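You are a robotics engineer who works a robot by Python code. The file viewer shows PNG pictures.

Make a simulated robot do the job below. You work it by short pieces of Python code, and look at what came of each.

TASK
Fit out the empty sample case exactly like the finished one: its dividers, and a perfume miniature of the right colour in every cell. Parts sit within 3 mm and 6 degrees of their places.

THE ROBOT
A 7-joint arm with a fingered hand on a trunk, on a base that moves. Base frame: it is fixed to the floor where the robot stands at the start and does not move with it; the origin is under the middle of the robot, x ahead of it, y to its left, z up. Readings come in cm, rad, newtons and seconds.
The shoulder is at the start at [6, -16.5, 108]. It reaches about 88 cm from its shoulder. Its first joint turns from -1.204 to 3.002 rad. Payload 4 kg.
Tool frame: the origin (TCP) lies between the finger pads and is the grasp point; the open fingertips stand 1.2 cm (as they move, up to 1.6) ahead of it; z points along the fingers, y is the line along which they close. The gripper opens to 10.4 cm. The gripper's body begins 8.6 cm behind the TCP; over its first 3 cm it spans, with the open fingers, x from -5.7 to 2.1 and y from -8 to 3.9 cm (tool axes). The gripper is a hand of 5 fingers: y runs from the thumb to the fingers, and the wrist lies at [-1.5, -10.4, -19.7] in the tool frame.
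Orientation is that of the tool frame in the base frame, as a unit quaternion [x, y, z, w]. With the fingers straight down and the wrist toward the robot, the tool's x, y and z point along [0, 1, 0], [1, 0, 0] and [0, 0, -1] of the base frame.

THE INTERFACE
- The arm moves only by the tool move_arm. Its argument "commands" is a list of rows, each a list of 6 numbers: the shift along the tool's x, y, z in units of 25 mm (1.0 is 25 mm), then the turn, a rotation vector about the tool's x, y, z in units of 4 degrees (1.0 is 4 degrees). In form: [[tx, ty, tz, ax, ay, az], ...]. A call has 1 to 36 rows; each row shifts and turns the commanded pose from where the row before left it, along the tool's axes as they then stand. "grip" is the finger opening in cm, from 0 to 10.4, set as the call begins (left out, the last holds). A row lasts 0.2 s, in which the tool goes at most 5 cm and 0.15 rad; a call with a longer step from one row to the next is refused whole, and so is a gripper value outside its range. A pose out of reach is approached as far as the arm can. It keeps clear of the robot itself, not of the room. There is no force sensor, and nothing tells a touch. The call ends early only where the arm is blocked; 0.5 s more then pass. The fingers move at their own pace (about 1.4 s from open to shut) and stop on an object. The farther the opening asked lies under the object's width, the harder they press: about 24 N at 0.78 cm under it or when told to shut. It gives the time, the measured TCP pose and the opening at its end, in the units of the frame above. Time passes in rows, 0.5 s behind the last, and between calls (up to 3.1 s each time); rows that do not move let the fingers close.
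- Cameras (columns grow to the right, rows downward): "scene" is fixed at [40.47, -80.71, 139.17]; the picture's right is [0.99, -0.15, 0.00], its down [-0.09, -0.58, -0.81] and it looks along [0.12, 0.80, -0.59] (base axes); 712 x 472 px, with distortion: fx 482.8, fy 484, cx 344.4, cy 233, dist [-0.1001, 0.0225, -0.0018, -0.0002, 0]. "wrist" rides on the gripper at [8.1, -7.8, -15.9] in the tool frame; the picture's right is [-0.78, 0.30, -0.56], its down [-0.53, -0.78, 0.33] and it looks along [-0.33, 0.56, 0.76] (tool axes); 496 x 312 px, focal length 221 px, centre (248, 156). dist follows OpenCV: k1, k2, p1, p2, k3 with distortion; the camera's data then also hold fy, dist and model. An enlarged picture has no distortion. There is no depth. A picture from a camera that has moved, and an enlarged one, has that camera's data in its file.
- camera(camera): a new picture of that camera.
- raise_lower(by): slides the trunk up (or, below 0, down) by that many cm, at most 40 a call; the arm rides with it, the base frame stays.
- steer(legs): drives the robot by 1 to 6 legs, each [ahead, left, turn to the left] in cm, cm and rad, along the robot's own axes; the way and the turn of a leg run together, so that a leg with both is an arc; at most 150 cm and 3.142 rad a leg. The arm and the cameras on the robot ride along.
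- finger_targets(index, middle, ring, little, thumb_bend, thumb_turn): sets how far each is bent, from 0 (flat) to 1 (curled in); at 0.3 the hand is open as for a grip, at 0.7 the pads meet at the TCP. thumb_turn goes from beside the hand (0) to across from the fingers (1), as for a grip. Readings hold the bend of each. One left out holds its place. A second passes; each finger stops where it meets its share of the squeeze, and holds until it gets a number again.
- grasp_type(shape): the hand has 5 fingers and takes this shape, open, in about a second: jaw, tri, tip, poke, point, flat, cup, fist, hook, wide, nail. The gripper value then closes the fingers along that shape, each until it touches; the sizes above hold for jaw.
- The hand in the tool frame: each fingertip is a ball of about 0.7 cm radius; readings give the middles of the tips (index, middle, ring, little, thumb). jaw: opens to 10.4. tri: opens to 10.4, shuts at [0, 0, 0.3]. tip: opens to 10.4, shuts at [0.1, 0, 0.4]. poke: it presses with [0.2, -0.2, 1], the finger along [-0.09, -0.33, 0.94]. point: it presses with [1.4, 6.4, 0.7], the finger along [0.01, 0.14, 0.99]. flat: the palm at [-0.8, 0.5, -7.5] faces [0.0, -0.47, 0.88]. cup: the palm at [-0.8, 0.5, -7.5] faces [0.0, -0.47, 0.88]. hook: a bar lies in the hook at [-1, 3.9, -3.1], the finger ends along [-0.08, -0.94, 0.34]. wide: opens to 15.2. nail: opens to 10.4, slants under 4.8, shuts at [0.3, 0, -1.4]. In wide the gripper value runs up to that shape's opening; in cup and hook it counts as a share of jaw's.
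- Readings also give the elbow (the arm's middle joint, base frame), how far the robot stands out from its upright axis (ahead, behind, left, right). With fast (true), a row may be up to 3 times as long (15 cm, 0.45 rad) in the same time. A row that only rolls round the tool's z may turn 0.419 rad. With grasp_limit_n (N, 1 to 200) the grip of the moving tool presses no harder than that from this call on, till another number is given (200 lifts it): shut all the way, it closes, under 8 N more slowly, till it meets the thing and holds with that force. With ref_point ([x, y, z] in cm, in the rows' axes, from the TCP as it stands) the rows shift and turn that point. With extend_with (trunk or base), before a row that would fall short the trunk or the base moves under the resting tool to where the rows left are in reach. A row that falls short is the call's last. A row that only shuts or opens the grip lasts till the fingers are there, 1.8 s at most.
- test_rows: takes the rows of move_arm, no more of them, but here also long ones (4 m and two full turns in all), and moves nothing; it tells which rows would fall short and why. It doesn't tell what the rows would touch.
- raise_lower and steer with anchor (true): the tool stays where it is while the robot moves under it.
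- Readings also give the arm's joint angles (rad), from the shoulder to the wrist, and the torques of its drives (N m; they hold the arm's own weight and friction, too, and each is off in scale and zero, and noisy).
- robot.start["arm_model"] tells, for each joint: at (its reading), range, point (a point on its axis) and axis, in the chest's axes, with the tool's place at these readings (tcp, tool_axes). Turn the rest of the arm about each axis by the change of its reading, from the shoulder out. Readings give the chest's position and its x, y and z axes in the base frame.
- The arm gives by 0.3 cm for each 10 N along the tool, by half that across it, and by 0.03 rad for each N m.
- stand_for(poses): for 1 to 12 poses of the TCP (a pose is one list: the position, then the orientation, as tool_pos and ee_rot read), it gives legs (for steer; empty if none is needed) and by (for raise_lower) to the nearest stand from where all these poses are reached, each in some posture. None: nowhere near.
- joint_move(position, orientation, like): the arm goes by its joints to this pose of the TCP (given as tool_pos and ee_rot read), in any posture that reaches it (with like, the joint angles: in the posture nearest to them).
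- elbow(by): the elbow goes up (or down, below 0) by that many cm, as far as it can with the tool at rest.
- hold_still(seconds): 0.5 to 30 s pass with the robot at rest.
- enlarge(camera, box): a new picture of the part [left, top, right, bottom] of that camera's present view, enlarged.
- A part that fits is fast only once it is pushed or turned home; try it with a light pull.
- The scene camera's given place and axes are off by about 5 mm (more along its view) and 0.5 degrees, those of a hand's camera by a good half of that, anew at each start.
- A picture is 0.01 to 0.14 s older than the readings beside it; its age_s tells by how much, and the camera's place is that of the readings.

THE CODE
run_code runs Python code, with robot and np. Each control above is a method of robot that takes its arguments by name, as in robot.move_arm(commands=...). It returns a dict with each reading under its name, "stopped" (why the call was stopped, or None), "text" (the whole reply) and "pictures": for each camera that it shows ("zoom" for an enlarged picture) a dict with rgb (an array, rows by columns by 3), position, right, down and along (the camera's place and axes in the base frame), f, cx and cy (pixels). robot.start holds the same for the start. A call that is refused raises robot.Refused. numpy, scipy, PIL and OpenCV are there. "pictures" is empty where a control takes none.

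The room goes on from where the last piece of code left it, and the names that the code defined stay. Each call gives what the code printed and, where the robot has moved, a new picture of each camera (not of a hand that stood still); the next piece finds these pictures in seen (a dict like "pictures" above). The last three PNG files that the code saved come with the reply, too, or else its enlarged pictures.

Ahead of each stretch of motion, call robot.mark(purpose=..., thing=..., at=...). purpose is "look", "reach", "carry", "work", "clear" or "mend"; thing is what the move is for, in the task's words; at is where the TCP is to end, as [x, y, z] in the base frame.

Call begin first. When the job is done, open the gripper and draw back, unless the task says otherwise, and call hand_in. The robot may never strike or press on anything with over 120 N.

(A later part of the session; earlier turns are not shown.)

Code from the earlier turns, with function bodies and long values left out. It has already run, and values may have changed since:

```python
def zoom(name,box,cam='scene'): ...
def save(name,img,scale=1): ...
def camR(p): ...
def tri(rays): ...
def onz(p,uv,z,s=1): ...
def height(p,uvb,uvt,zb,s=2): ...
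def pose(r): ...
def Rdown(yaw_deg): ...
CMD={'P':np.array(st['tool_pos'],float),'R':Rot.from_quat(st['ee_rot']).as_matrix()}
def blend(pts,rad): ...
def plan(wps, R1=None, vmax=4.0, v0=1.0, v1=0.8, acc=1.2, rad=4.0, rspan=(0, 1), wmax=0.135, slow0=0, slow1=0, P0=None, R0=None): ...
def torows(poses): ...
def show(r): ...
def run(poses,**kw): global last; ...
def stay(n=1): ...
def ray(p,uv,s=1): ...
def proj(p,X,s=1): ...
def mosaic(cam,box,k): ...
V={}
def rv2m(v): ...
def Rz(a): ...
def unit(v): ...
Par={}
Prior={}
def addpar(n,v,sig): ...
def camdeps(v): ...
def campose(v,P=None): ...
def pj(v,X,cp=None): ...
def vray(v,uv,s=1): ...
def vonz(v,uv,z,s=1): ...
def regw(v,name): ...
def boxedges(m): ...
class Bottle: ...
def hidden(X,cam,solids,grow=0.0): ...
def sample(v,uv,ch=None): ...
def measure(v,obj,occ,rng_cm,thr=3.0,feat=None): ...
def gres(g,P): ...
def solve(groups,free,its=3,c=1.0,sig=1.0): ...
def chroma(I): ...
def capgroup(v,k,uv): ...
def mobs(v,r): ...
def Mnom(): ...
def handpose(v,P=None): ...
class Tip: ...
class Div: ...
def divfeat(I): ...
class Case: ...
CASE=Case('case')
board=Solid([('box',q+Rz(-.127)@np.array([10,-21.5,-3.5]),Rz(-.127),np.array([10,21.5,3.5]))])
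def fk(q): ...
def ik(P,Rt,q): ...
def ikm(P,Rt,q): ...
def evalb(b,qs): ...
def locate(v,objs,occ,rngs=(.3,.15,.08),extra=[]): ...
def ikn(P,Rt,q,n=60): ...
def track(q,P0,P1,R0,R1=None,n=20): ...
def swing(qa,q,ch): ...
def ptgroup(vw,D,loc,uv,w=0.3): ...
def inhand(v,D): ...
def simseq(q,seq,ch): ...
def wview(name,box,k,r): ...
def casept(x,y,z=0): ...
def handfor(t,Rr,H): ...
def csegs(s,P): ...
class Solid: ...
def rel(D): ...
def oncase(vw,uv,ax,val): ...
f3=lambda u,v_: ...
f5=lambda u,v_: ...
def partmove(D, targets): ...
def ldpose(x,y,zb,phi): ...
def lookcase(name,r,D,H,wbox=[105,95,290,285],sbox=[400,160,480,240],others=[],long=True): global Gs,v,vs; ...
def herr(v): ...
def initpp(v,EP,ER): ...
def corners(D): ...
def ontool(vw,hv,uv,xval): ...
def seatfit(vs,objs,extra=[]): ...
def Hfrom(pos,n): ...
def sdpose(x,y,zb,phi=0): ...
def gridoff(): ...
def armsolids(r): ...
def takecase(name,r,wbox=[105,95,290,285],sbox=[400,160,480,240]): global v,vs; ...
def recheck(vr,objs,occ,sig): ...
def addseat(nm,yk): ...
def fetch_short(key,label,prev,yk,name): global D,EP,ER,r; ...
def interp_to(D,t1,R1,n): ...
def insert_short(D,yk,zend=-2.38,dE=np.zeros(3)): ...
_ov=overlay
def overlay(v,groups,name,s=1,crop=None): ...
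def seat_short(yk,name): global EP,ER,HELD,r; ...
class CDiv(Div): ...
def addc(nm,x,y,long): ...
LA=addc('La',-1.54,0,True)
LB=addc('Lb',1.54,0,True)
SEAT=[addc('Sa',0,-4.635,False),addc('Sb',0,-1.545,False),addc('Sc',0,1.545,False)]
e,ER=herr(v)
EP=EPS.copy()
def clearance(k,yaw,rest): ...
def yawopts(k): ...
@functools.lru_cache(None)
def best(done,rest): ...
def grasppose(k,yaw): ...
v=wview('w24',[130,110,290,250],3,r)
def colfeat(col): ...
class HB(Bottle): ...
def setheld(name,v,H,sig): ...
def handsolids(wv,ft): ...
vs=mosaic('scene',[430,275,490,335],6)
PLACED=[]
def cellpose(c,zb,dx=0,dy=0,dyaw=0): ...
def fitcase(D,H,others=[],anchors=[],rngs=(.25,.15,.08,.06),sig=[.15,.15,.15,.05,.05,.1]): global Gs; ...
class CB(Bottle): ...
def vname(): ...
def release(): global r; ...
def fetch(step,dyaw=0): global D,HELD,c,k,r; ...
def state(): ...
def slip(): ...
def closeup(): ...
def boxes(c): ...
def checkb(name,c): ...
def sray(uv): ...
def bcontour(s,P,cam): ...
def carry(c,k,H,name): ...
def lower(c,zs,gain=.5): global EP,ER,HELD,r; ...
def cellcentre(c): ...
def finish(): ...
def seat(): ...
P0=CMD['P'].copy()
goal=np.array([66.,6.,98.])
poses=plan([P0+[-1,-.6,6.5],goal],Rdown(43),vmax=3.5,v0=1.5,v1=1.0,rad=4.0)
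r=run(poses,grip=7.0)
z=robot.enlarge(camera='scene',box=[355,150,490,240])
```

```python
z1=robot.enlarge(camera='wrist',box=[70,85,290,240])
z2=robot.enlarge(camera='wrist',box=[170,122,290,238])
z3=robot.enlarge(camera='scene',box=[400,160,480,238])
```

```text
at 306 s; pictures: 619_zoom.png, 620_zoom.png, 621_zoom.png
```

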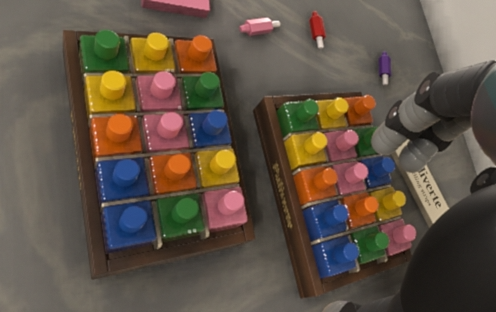

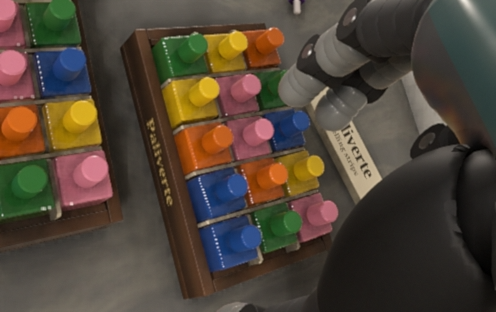

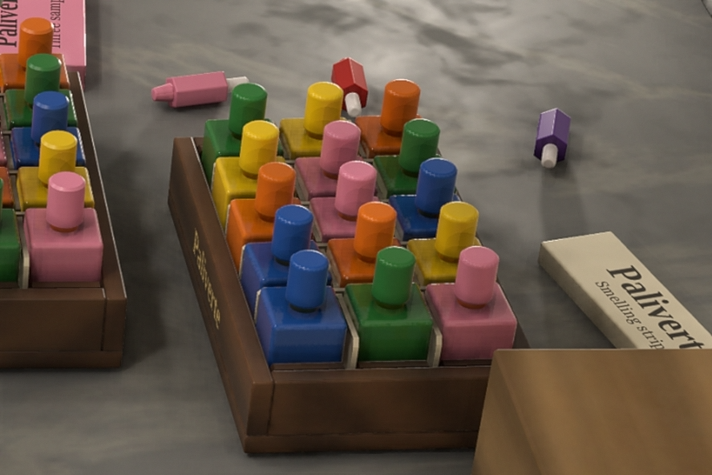

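```python
import copy
takecase('final',r,wbox=[170,120,290,240],sbox=[400,160,480,240])
initpp(v,EP,ER); vs['solids']=list(v['solids'])+vs.get('extra',[])
Prior['case']=(Par['case'].copy(),np.array([.1,.1,.003,.01]))
print(Par['C00'],Prior['C00'], PLACED[0].deps)
print({o.name:(Par[o.name].round(2),Prior[o.name][1]) for o in [LA,LB]+SEAT})
for o in PLACED:
    Prior[o.name]=(Par[o.name].copy(),np.array([.2,.2,.4,.08,.04,.04]))
allo=[CASE,board,LA,LB]+SEAT+PLACED
for rng in (.2,.12,.08,.06):
    Gs=[g for x in (v,vs) for o in [CASE,LA,LB]+SEAT+PLACED for g in [measure(x,o,allo,rng,thr=1.5 if o is CASE else 2)] if g]
    sd=solve(Gs,['case',v['pp']]+[o.name for o in PLACED],c=max(.7,rng*10),its=2)
print('case',Par['case'])
for o in PLACED:
    i,j=int(o.name[1]),int(o.name[2]); t,rv=rel(o)
    print(o.name,(t-[(i-1)*3.09,(j-2)*3.09,0]).round(2),rv.round(1),sd[o.name][:3].round(2),[(len(g['idx']),round(float(np.median(np.abs(gres(g,Par)))),2)) for g in Gs if g['obj'] is o])
for o in [LA,LB]+SEAT: print(o.name,[(g['v']['cam'],len(g['idx']),round(float(np.median(gres(g,Par))),2)) for g in Gs if g['obj'] is o])
_ov(vs,[g for g in Gs if g['v'] is vs],'a',1.6,None)
_ov(v,[g for g in Gs if g['v'] is v],'b',2.2,None)
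```

```text
[-3.09 -6.18 -2.3   0.    0.    0.  ] (array([-3.09, -6.18, -2.3 ,  0.  ,  0.  ,  0.  ]), array([0.1 , 0.1 , 0.3 , 0.05, 0.02, 0.02])) ['C00', 'bdim', 'case']
{'La': (array([-1.53, -0.  ,  1.32,  0.  , -0.  , -0.  ]), array([0.04 , 0.04 , 0.1  , 0.004, 0.004, 0.02 ])), 'Lb': (array([ 1.55,  0.01,  1.23, -0.  ,  0.  , -0.  ]), array([0.04 , 0.04 , 0.1  , 0.004, 0.004, 0.02 ])), 'Sa': (array([ 0.01, -4.64,  1.25,  1.57, -0.  ,  0.  ]), array([0.04 , 0.04 , 0.1  , 0.02 , 0.008, 0.008])), 'Sb': (array([ 0.  , -1.55,  1.25,  1.57, -0.  ,  0.  ]), array([0.04 , 0.04 , 0.1  , 0.02 , 0.008, 0.008])), 'Sc': (array([ 0.04,  1.59,  1.25,  1.57,  0.  , -0.  ]), array([0.04 , 0.04 , 0.1  , 0.02 , 0.008, 0.008])), 'Sd': (array([0.  , 4.58, 1.27, 1.61, 0.  , 0.  ]), array([0.04 , 0.04 , 0.1  , 0.02 , 0.008, 0.008]))}
case [76.835  9.907 79.52  -0.097]
C00 [-0.01 -0.01 -2.28] [ 0.7 -0.5 -0.1] [0.03 0.04 0.02] [(51, 0.33), (36, 0.78)]
C01 [-0.02  0.   -2.3 ] [0.2 0.3 2.1] [0.05 0.04 0.02] [(45, 0.58), (37, 0.46)]
C02 [-0.   -0.01 -2.29] [ 0.1 -0.3 -0.1] [0.05 0.05 0.02] [(39, 0.34), (32, 0.23)]
C03 [-0.06  0.03 -2.3 ] [-0.4  0.1 -1.2] [0.04 0.05 0.02] [(40, 0.17), (34, 0.17)]
C04 [ 0.08  0.03 -2.38] [-0.1 -0.   0.4] [0.04 0.05 0.02] [(43, 0.38), (35, 0.34)]
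C10 [-0.06  0.03 -2.29] [-0.2  1.   1.1] [0.04 0.04 0.02] [(45, 0.16), (41, 0.44)]
C11 [ 0.03  0.14 -2.3 ] [0.9 0.2 2.1] [0.06 0.03 0.02] [(47, 0.35), (29, 0.24)]
C12 [ 0.12 -0.07 -2.3 ] [-0.3 -1.4  0.3] [0.08 0.06 0.03] [(34, 0.23), (17, 0.44)]
C13 [ 0.01 -0.08 -2.28] [-0.2  0.1  2.4] [0.07 0.05 0.02] [(34, 0.2), (31, 0.23)]
C14 [-0.01  0.   -2.36] [0.2 0.3 0.5] [0.08 0.05 0.02] [(38, 0.15), (28, 0.13)]
C20 [ 0.   -0.04 -2.28] [ 0.1 -0.3  1.1] [0.03 0.06 0.02] [(10, 0.07), (40, 0.14)]
C21 [ 0.02  0.01 -2.3 ] [ 0.3 -0.2  2.3] [0.06 0.04 0.02] [(43, 0.22), (31, 0.14)]
C22 [-0.05  0.04 -2.3 ] [-0.   0.1 -0.4] [0.07 0.05 0.02] [(40, 0.3), (30, 0.35)]
C23 [ 0.02  0.02 -2.31] [ 1.1 -0.1 -0.7] [0.11 0.06 0.03] [(8, 0.12), (29, 0.28)]
C24 [ 0.02  0.14 -2.39] [0.5 0.1 1.4] [0.08 0.06 0.02] [(36, 0.15), (28, 0.12)]
La [('wrist', 21, 0.2), ('scene', 22, -0.48)]
Lb [('wrist', 8, 0.53), ('scene', 12, -0.34)]
Sa [('wrist', 37, -0.1), ('scene', 3, 0.21)]
Sb [('wrist', 28, -0.62), ('scene', 5, -0.01)]
Sc [('wrist', 7, -1.49)]
Sd [('wrist', 15, 1.12), ('scene', 4, 0.87)]
at 306 s; pictures: a.png, b.png
```

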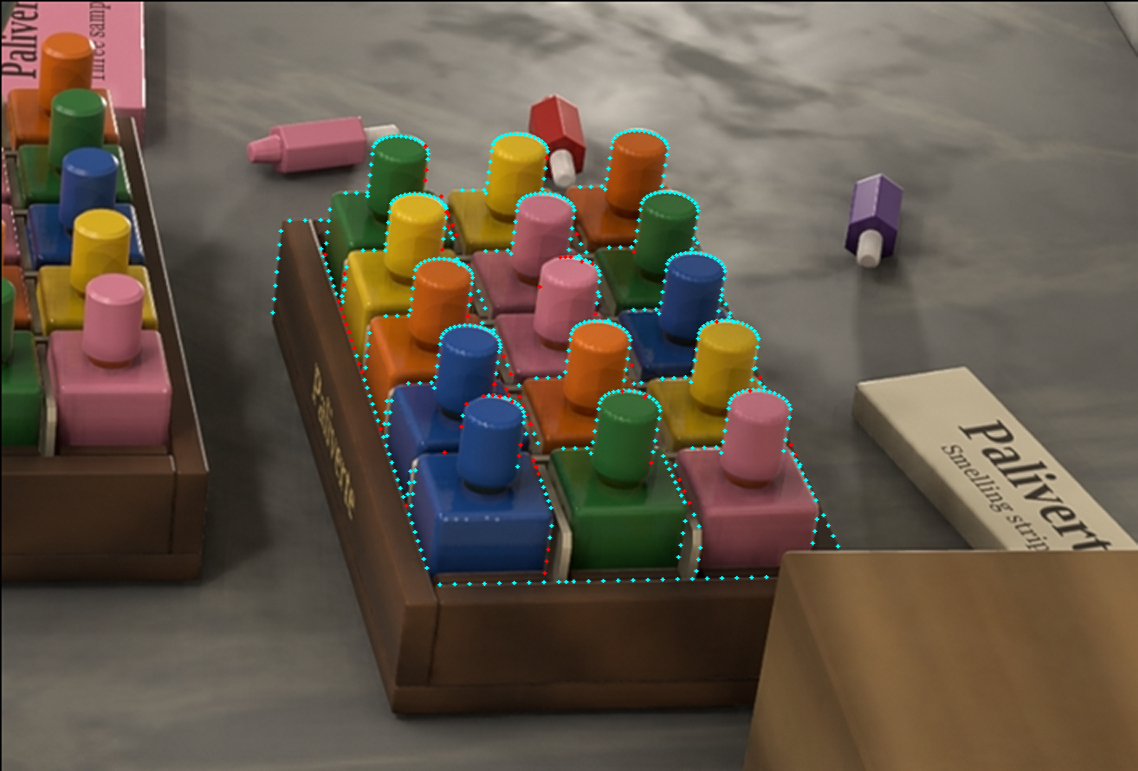

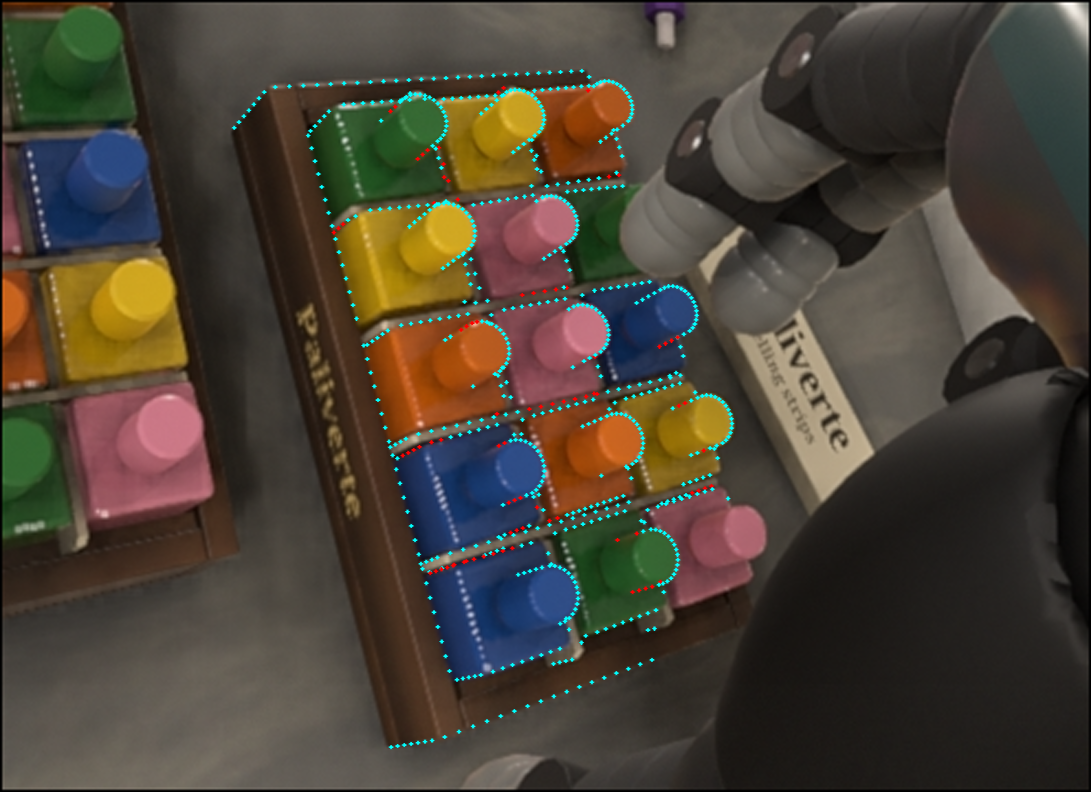

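```python
s0=robot.start['pictures']['scene']['rgb']; s1=robot.camera(camera='scene')['pictures']['scene']['rgb']
save('a',np.concatenate([s0[:,290:],s1[:,290:]],1),1.6)
zz=robot.enlarge(camera='wrist',box=[70,90,150,230])['pictures']['zoom']['rgb']
save('b',zz,2)
print([k for k in V.keys()][:30])
```

```text
['s0', 'w0', 's0hand', 'w0hand', 'w1', 's1hand', 'w1hand', 'w2', 'w3', 's3', 'w4', 's4', 'w5', 's5', 'w6', 'sw6', 'w7', 'sw7', 'w8', 's8', 'w9', 'sw9', 'w10', 'sw10', 'w11', 'w12', 'w13', 'sw13', 'w14', 'sw14']
at 306 s; pictures: a.png, b.png
```

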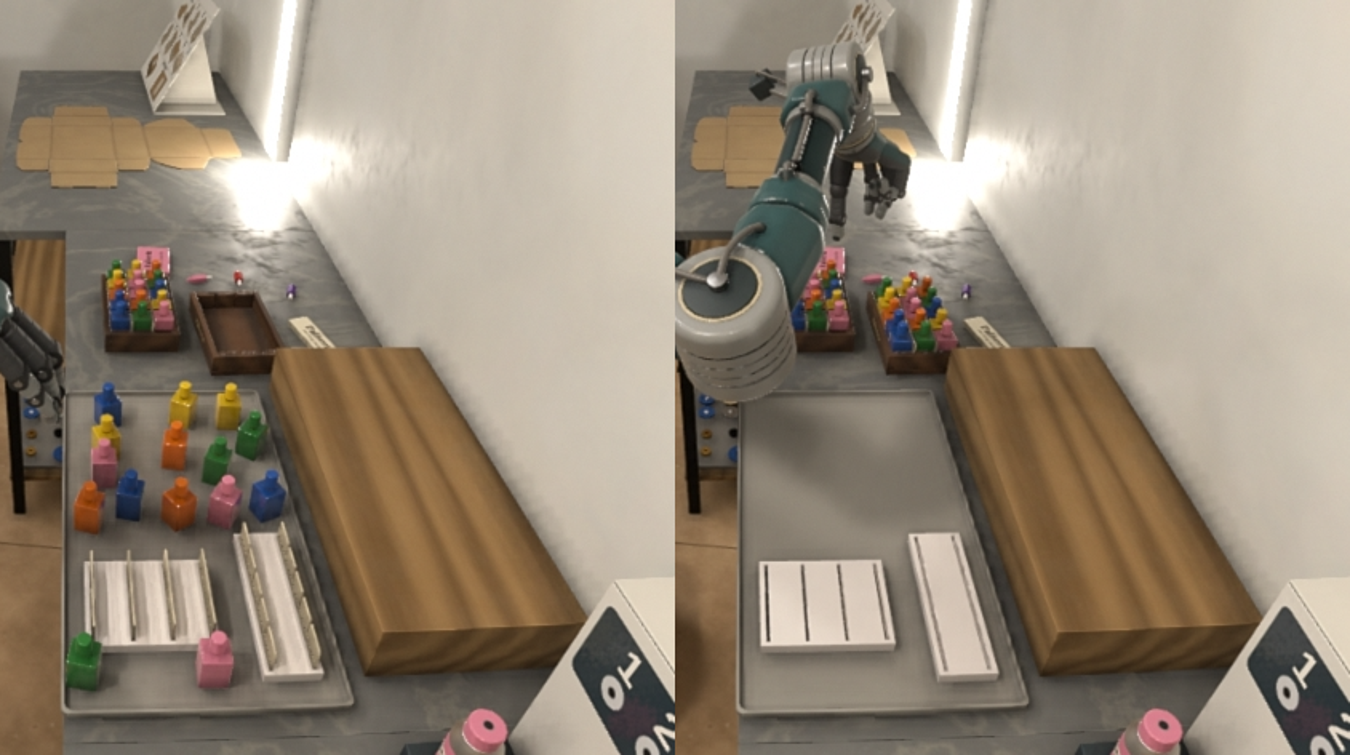

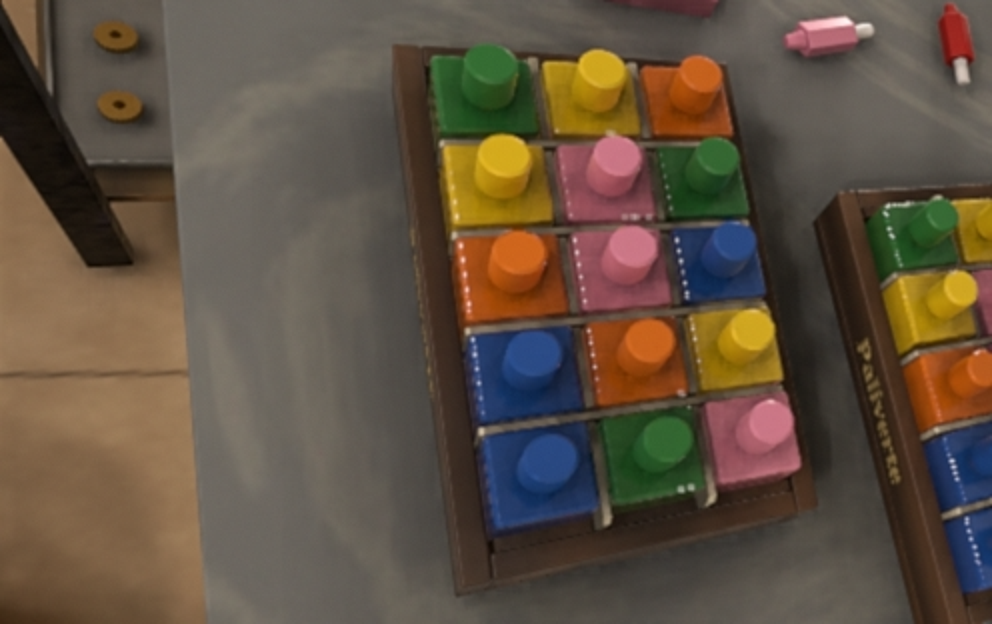

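Request:
hand_in()

```text
Handed in.
```

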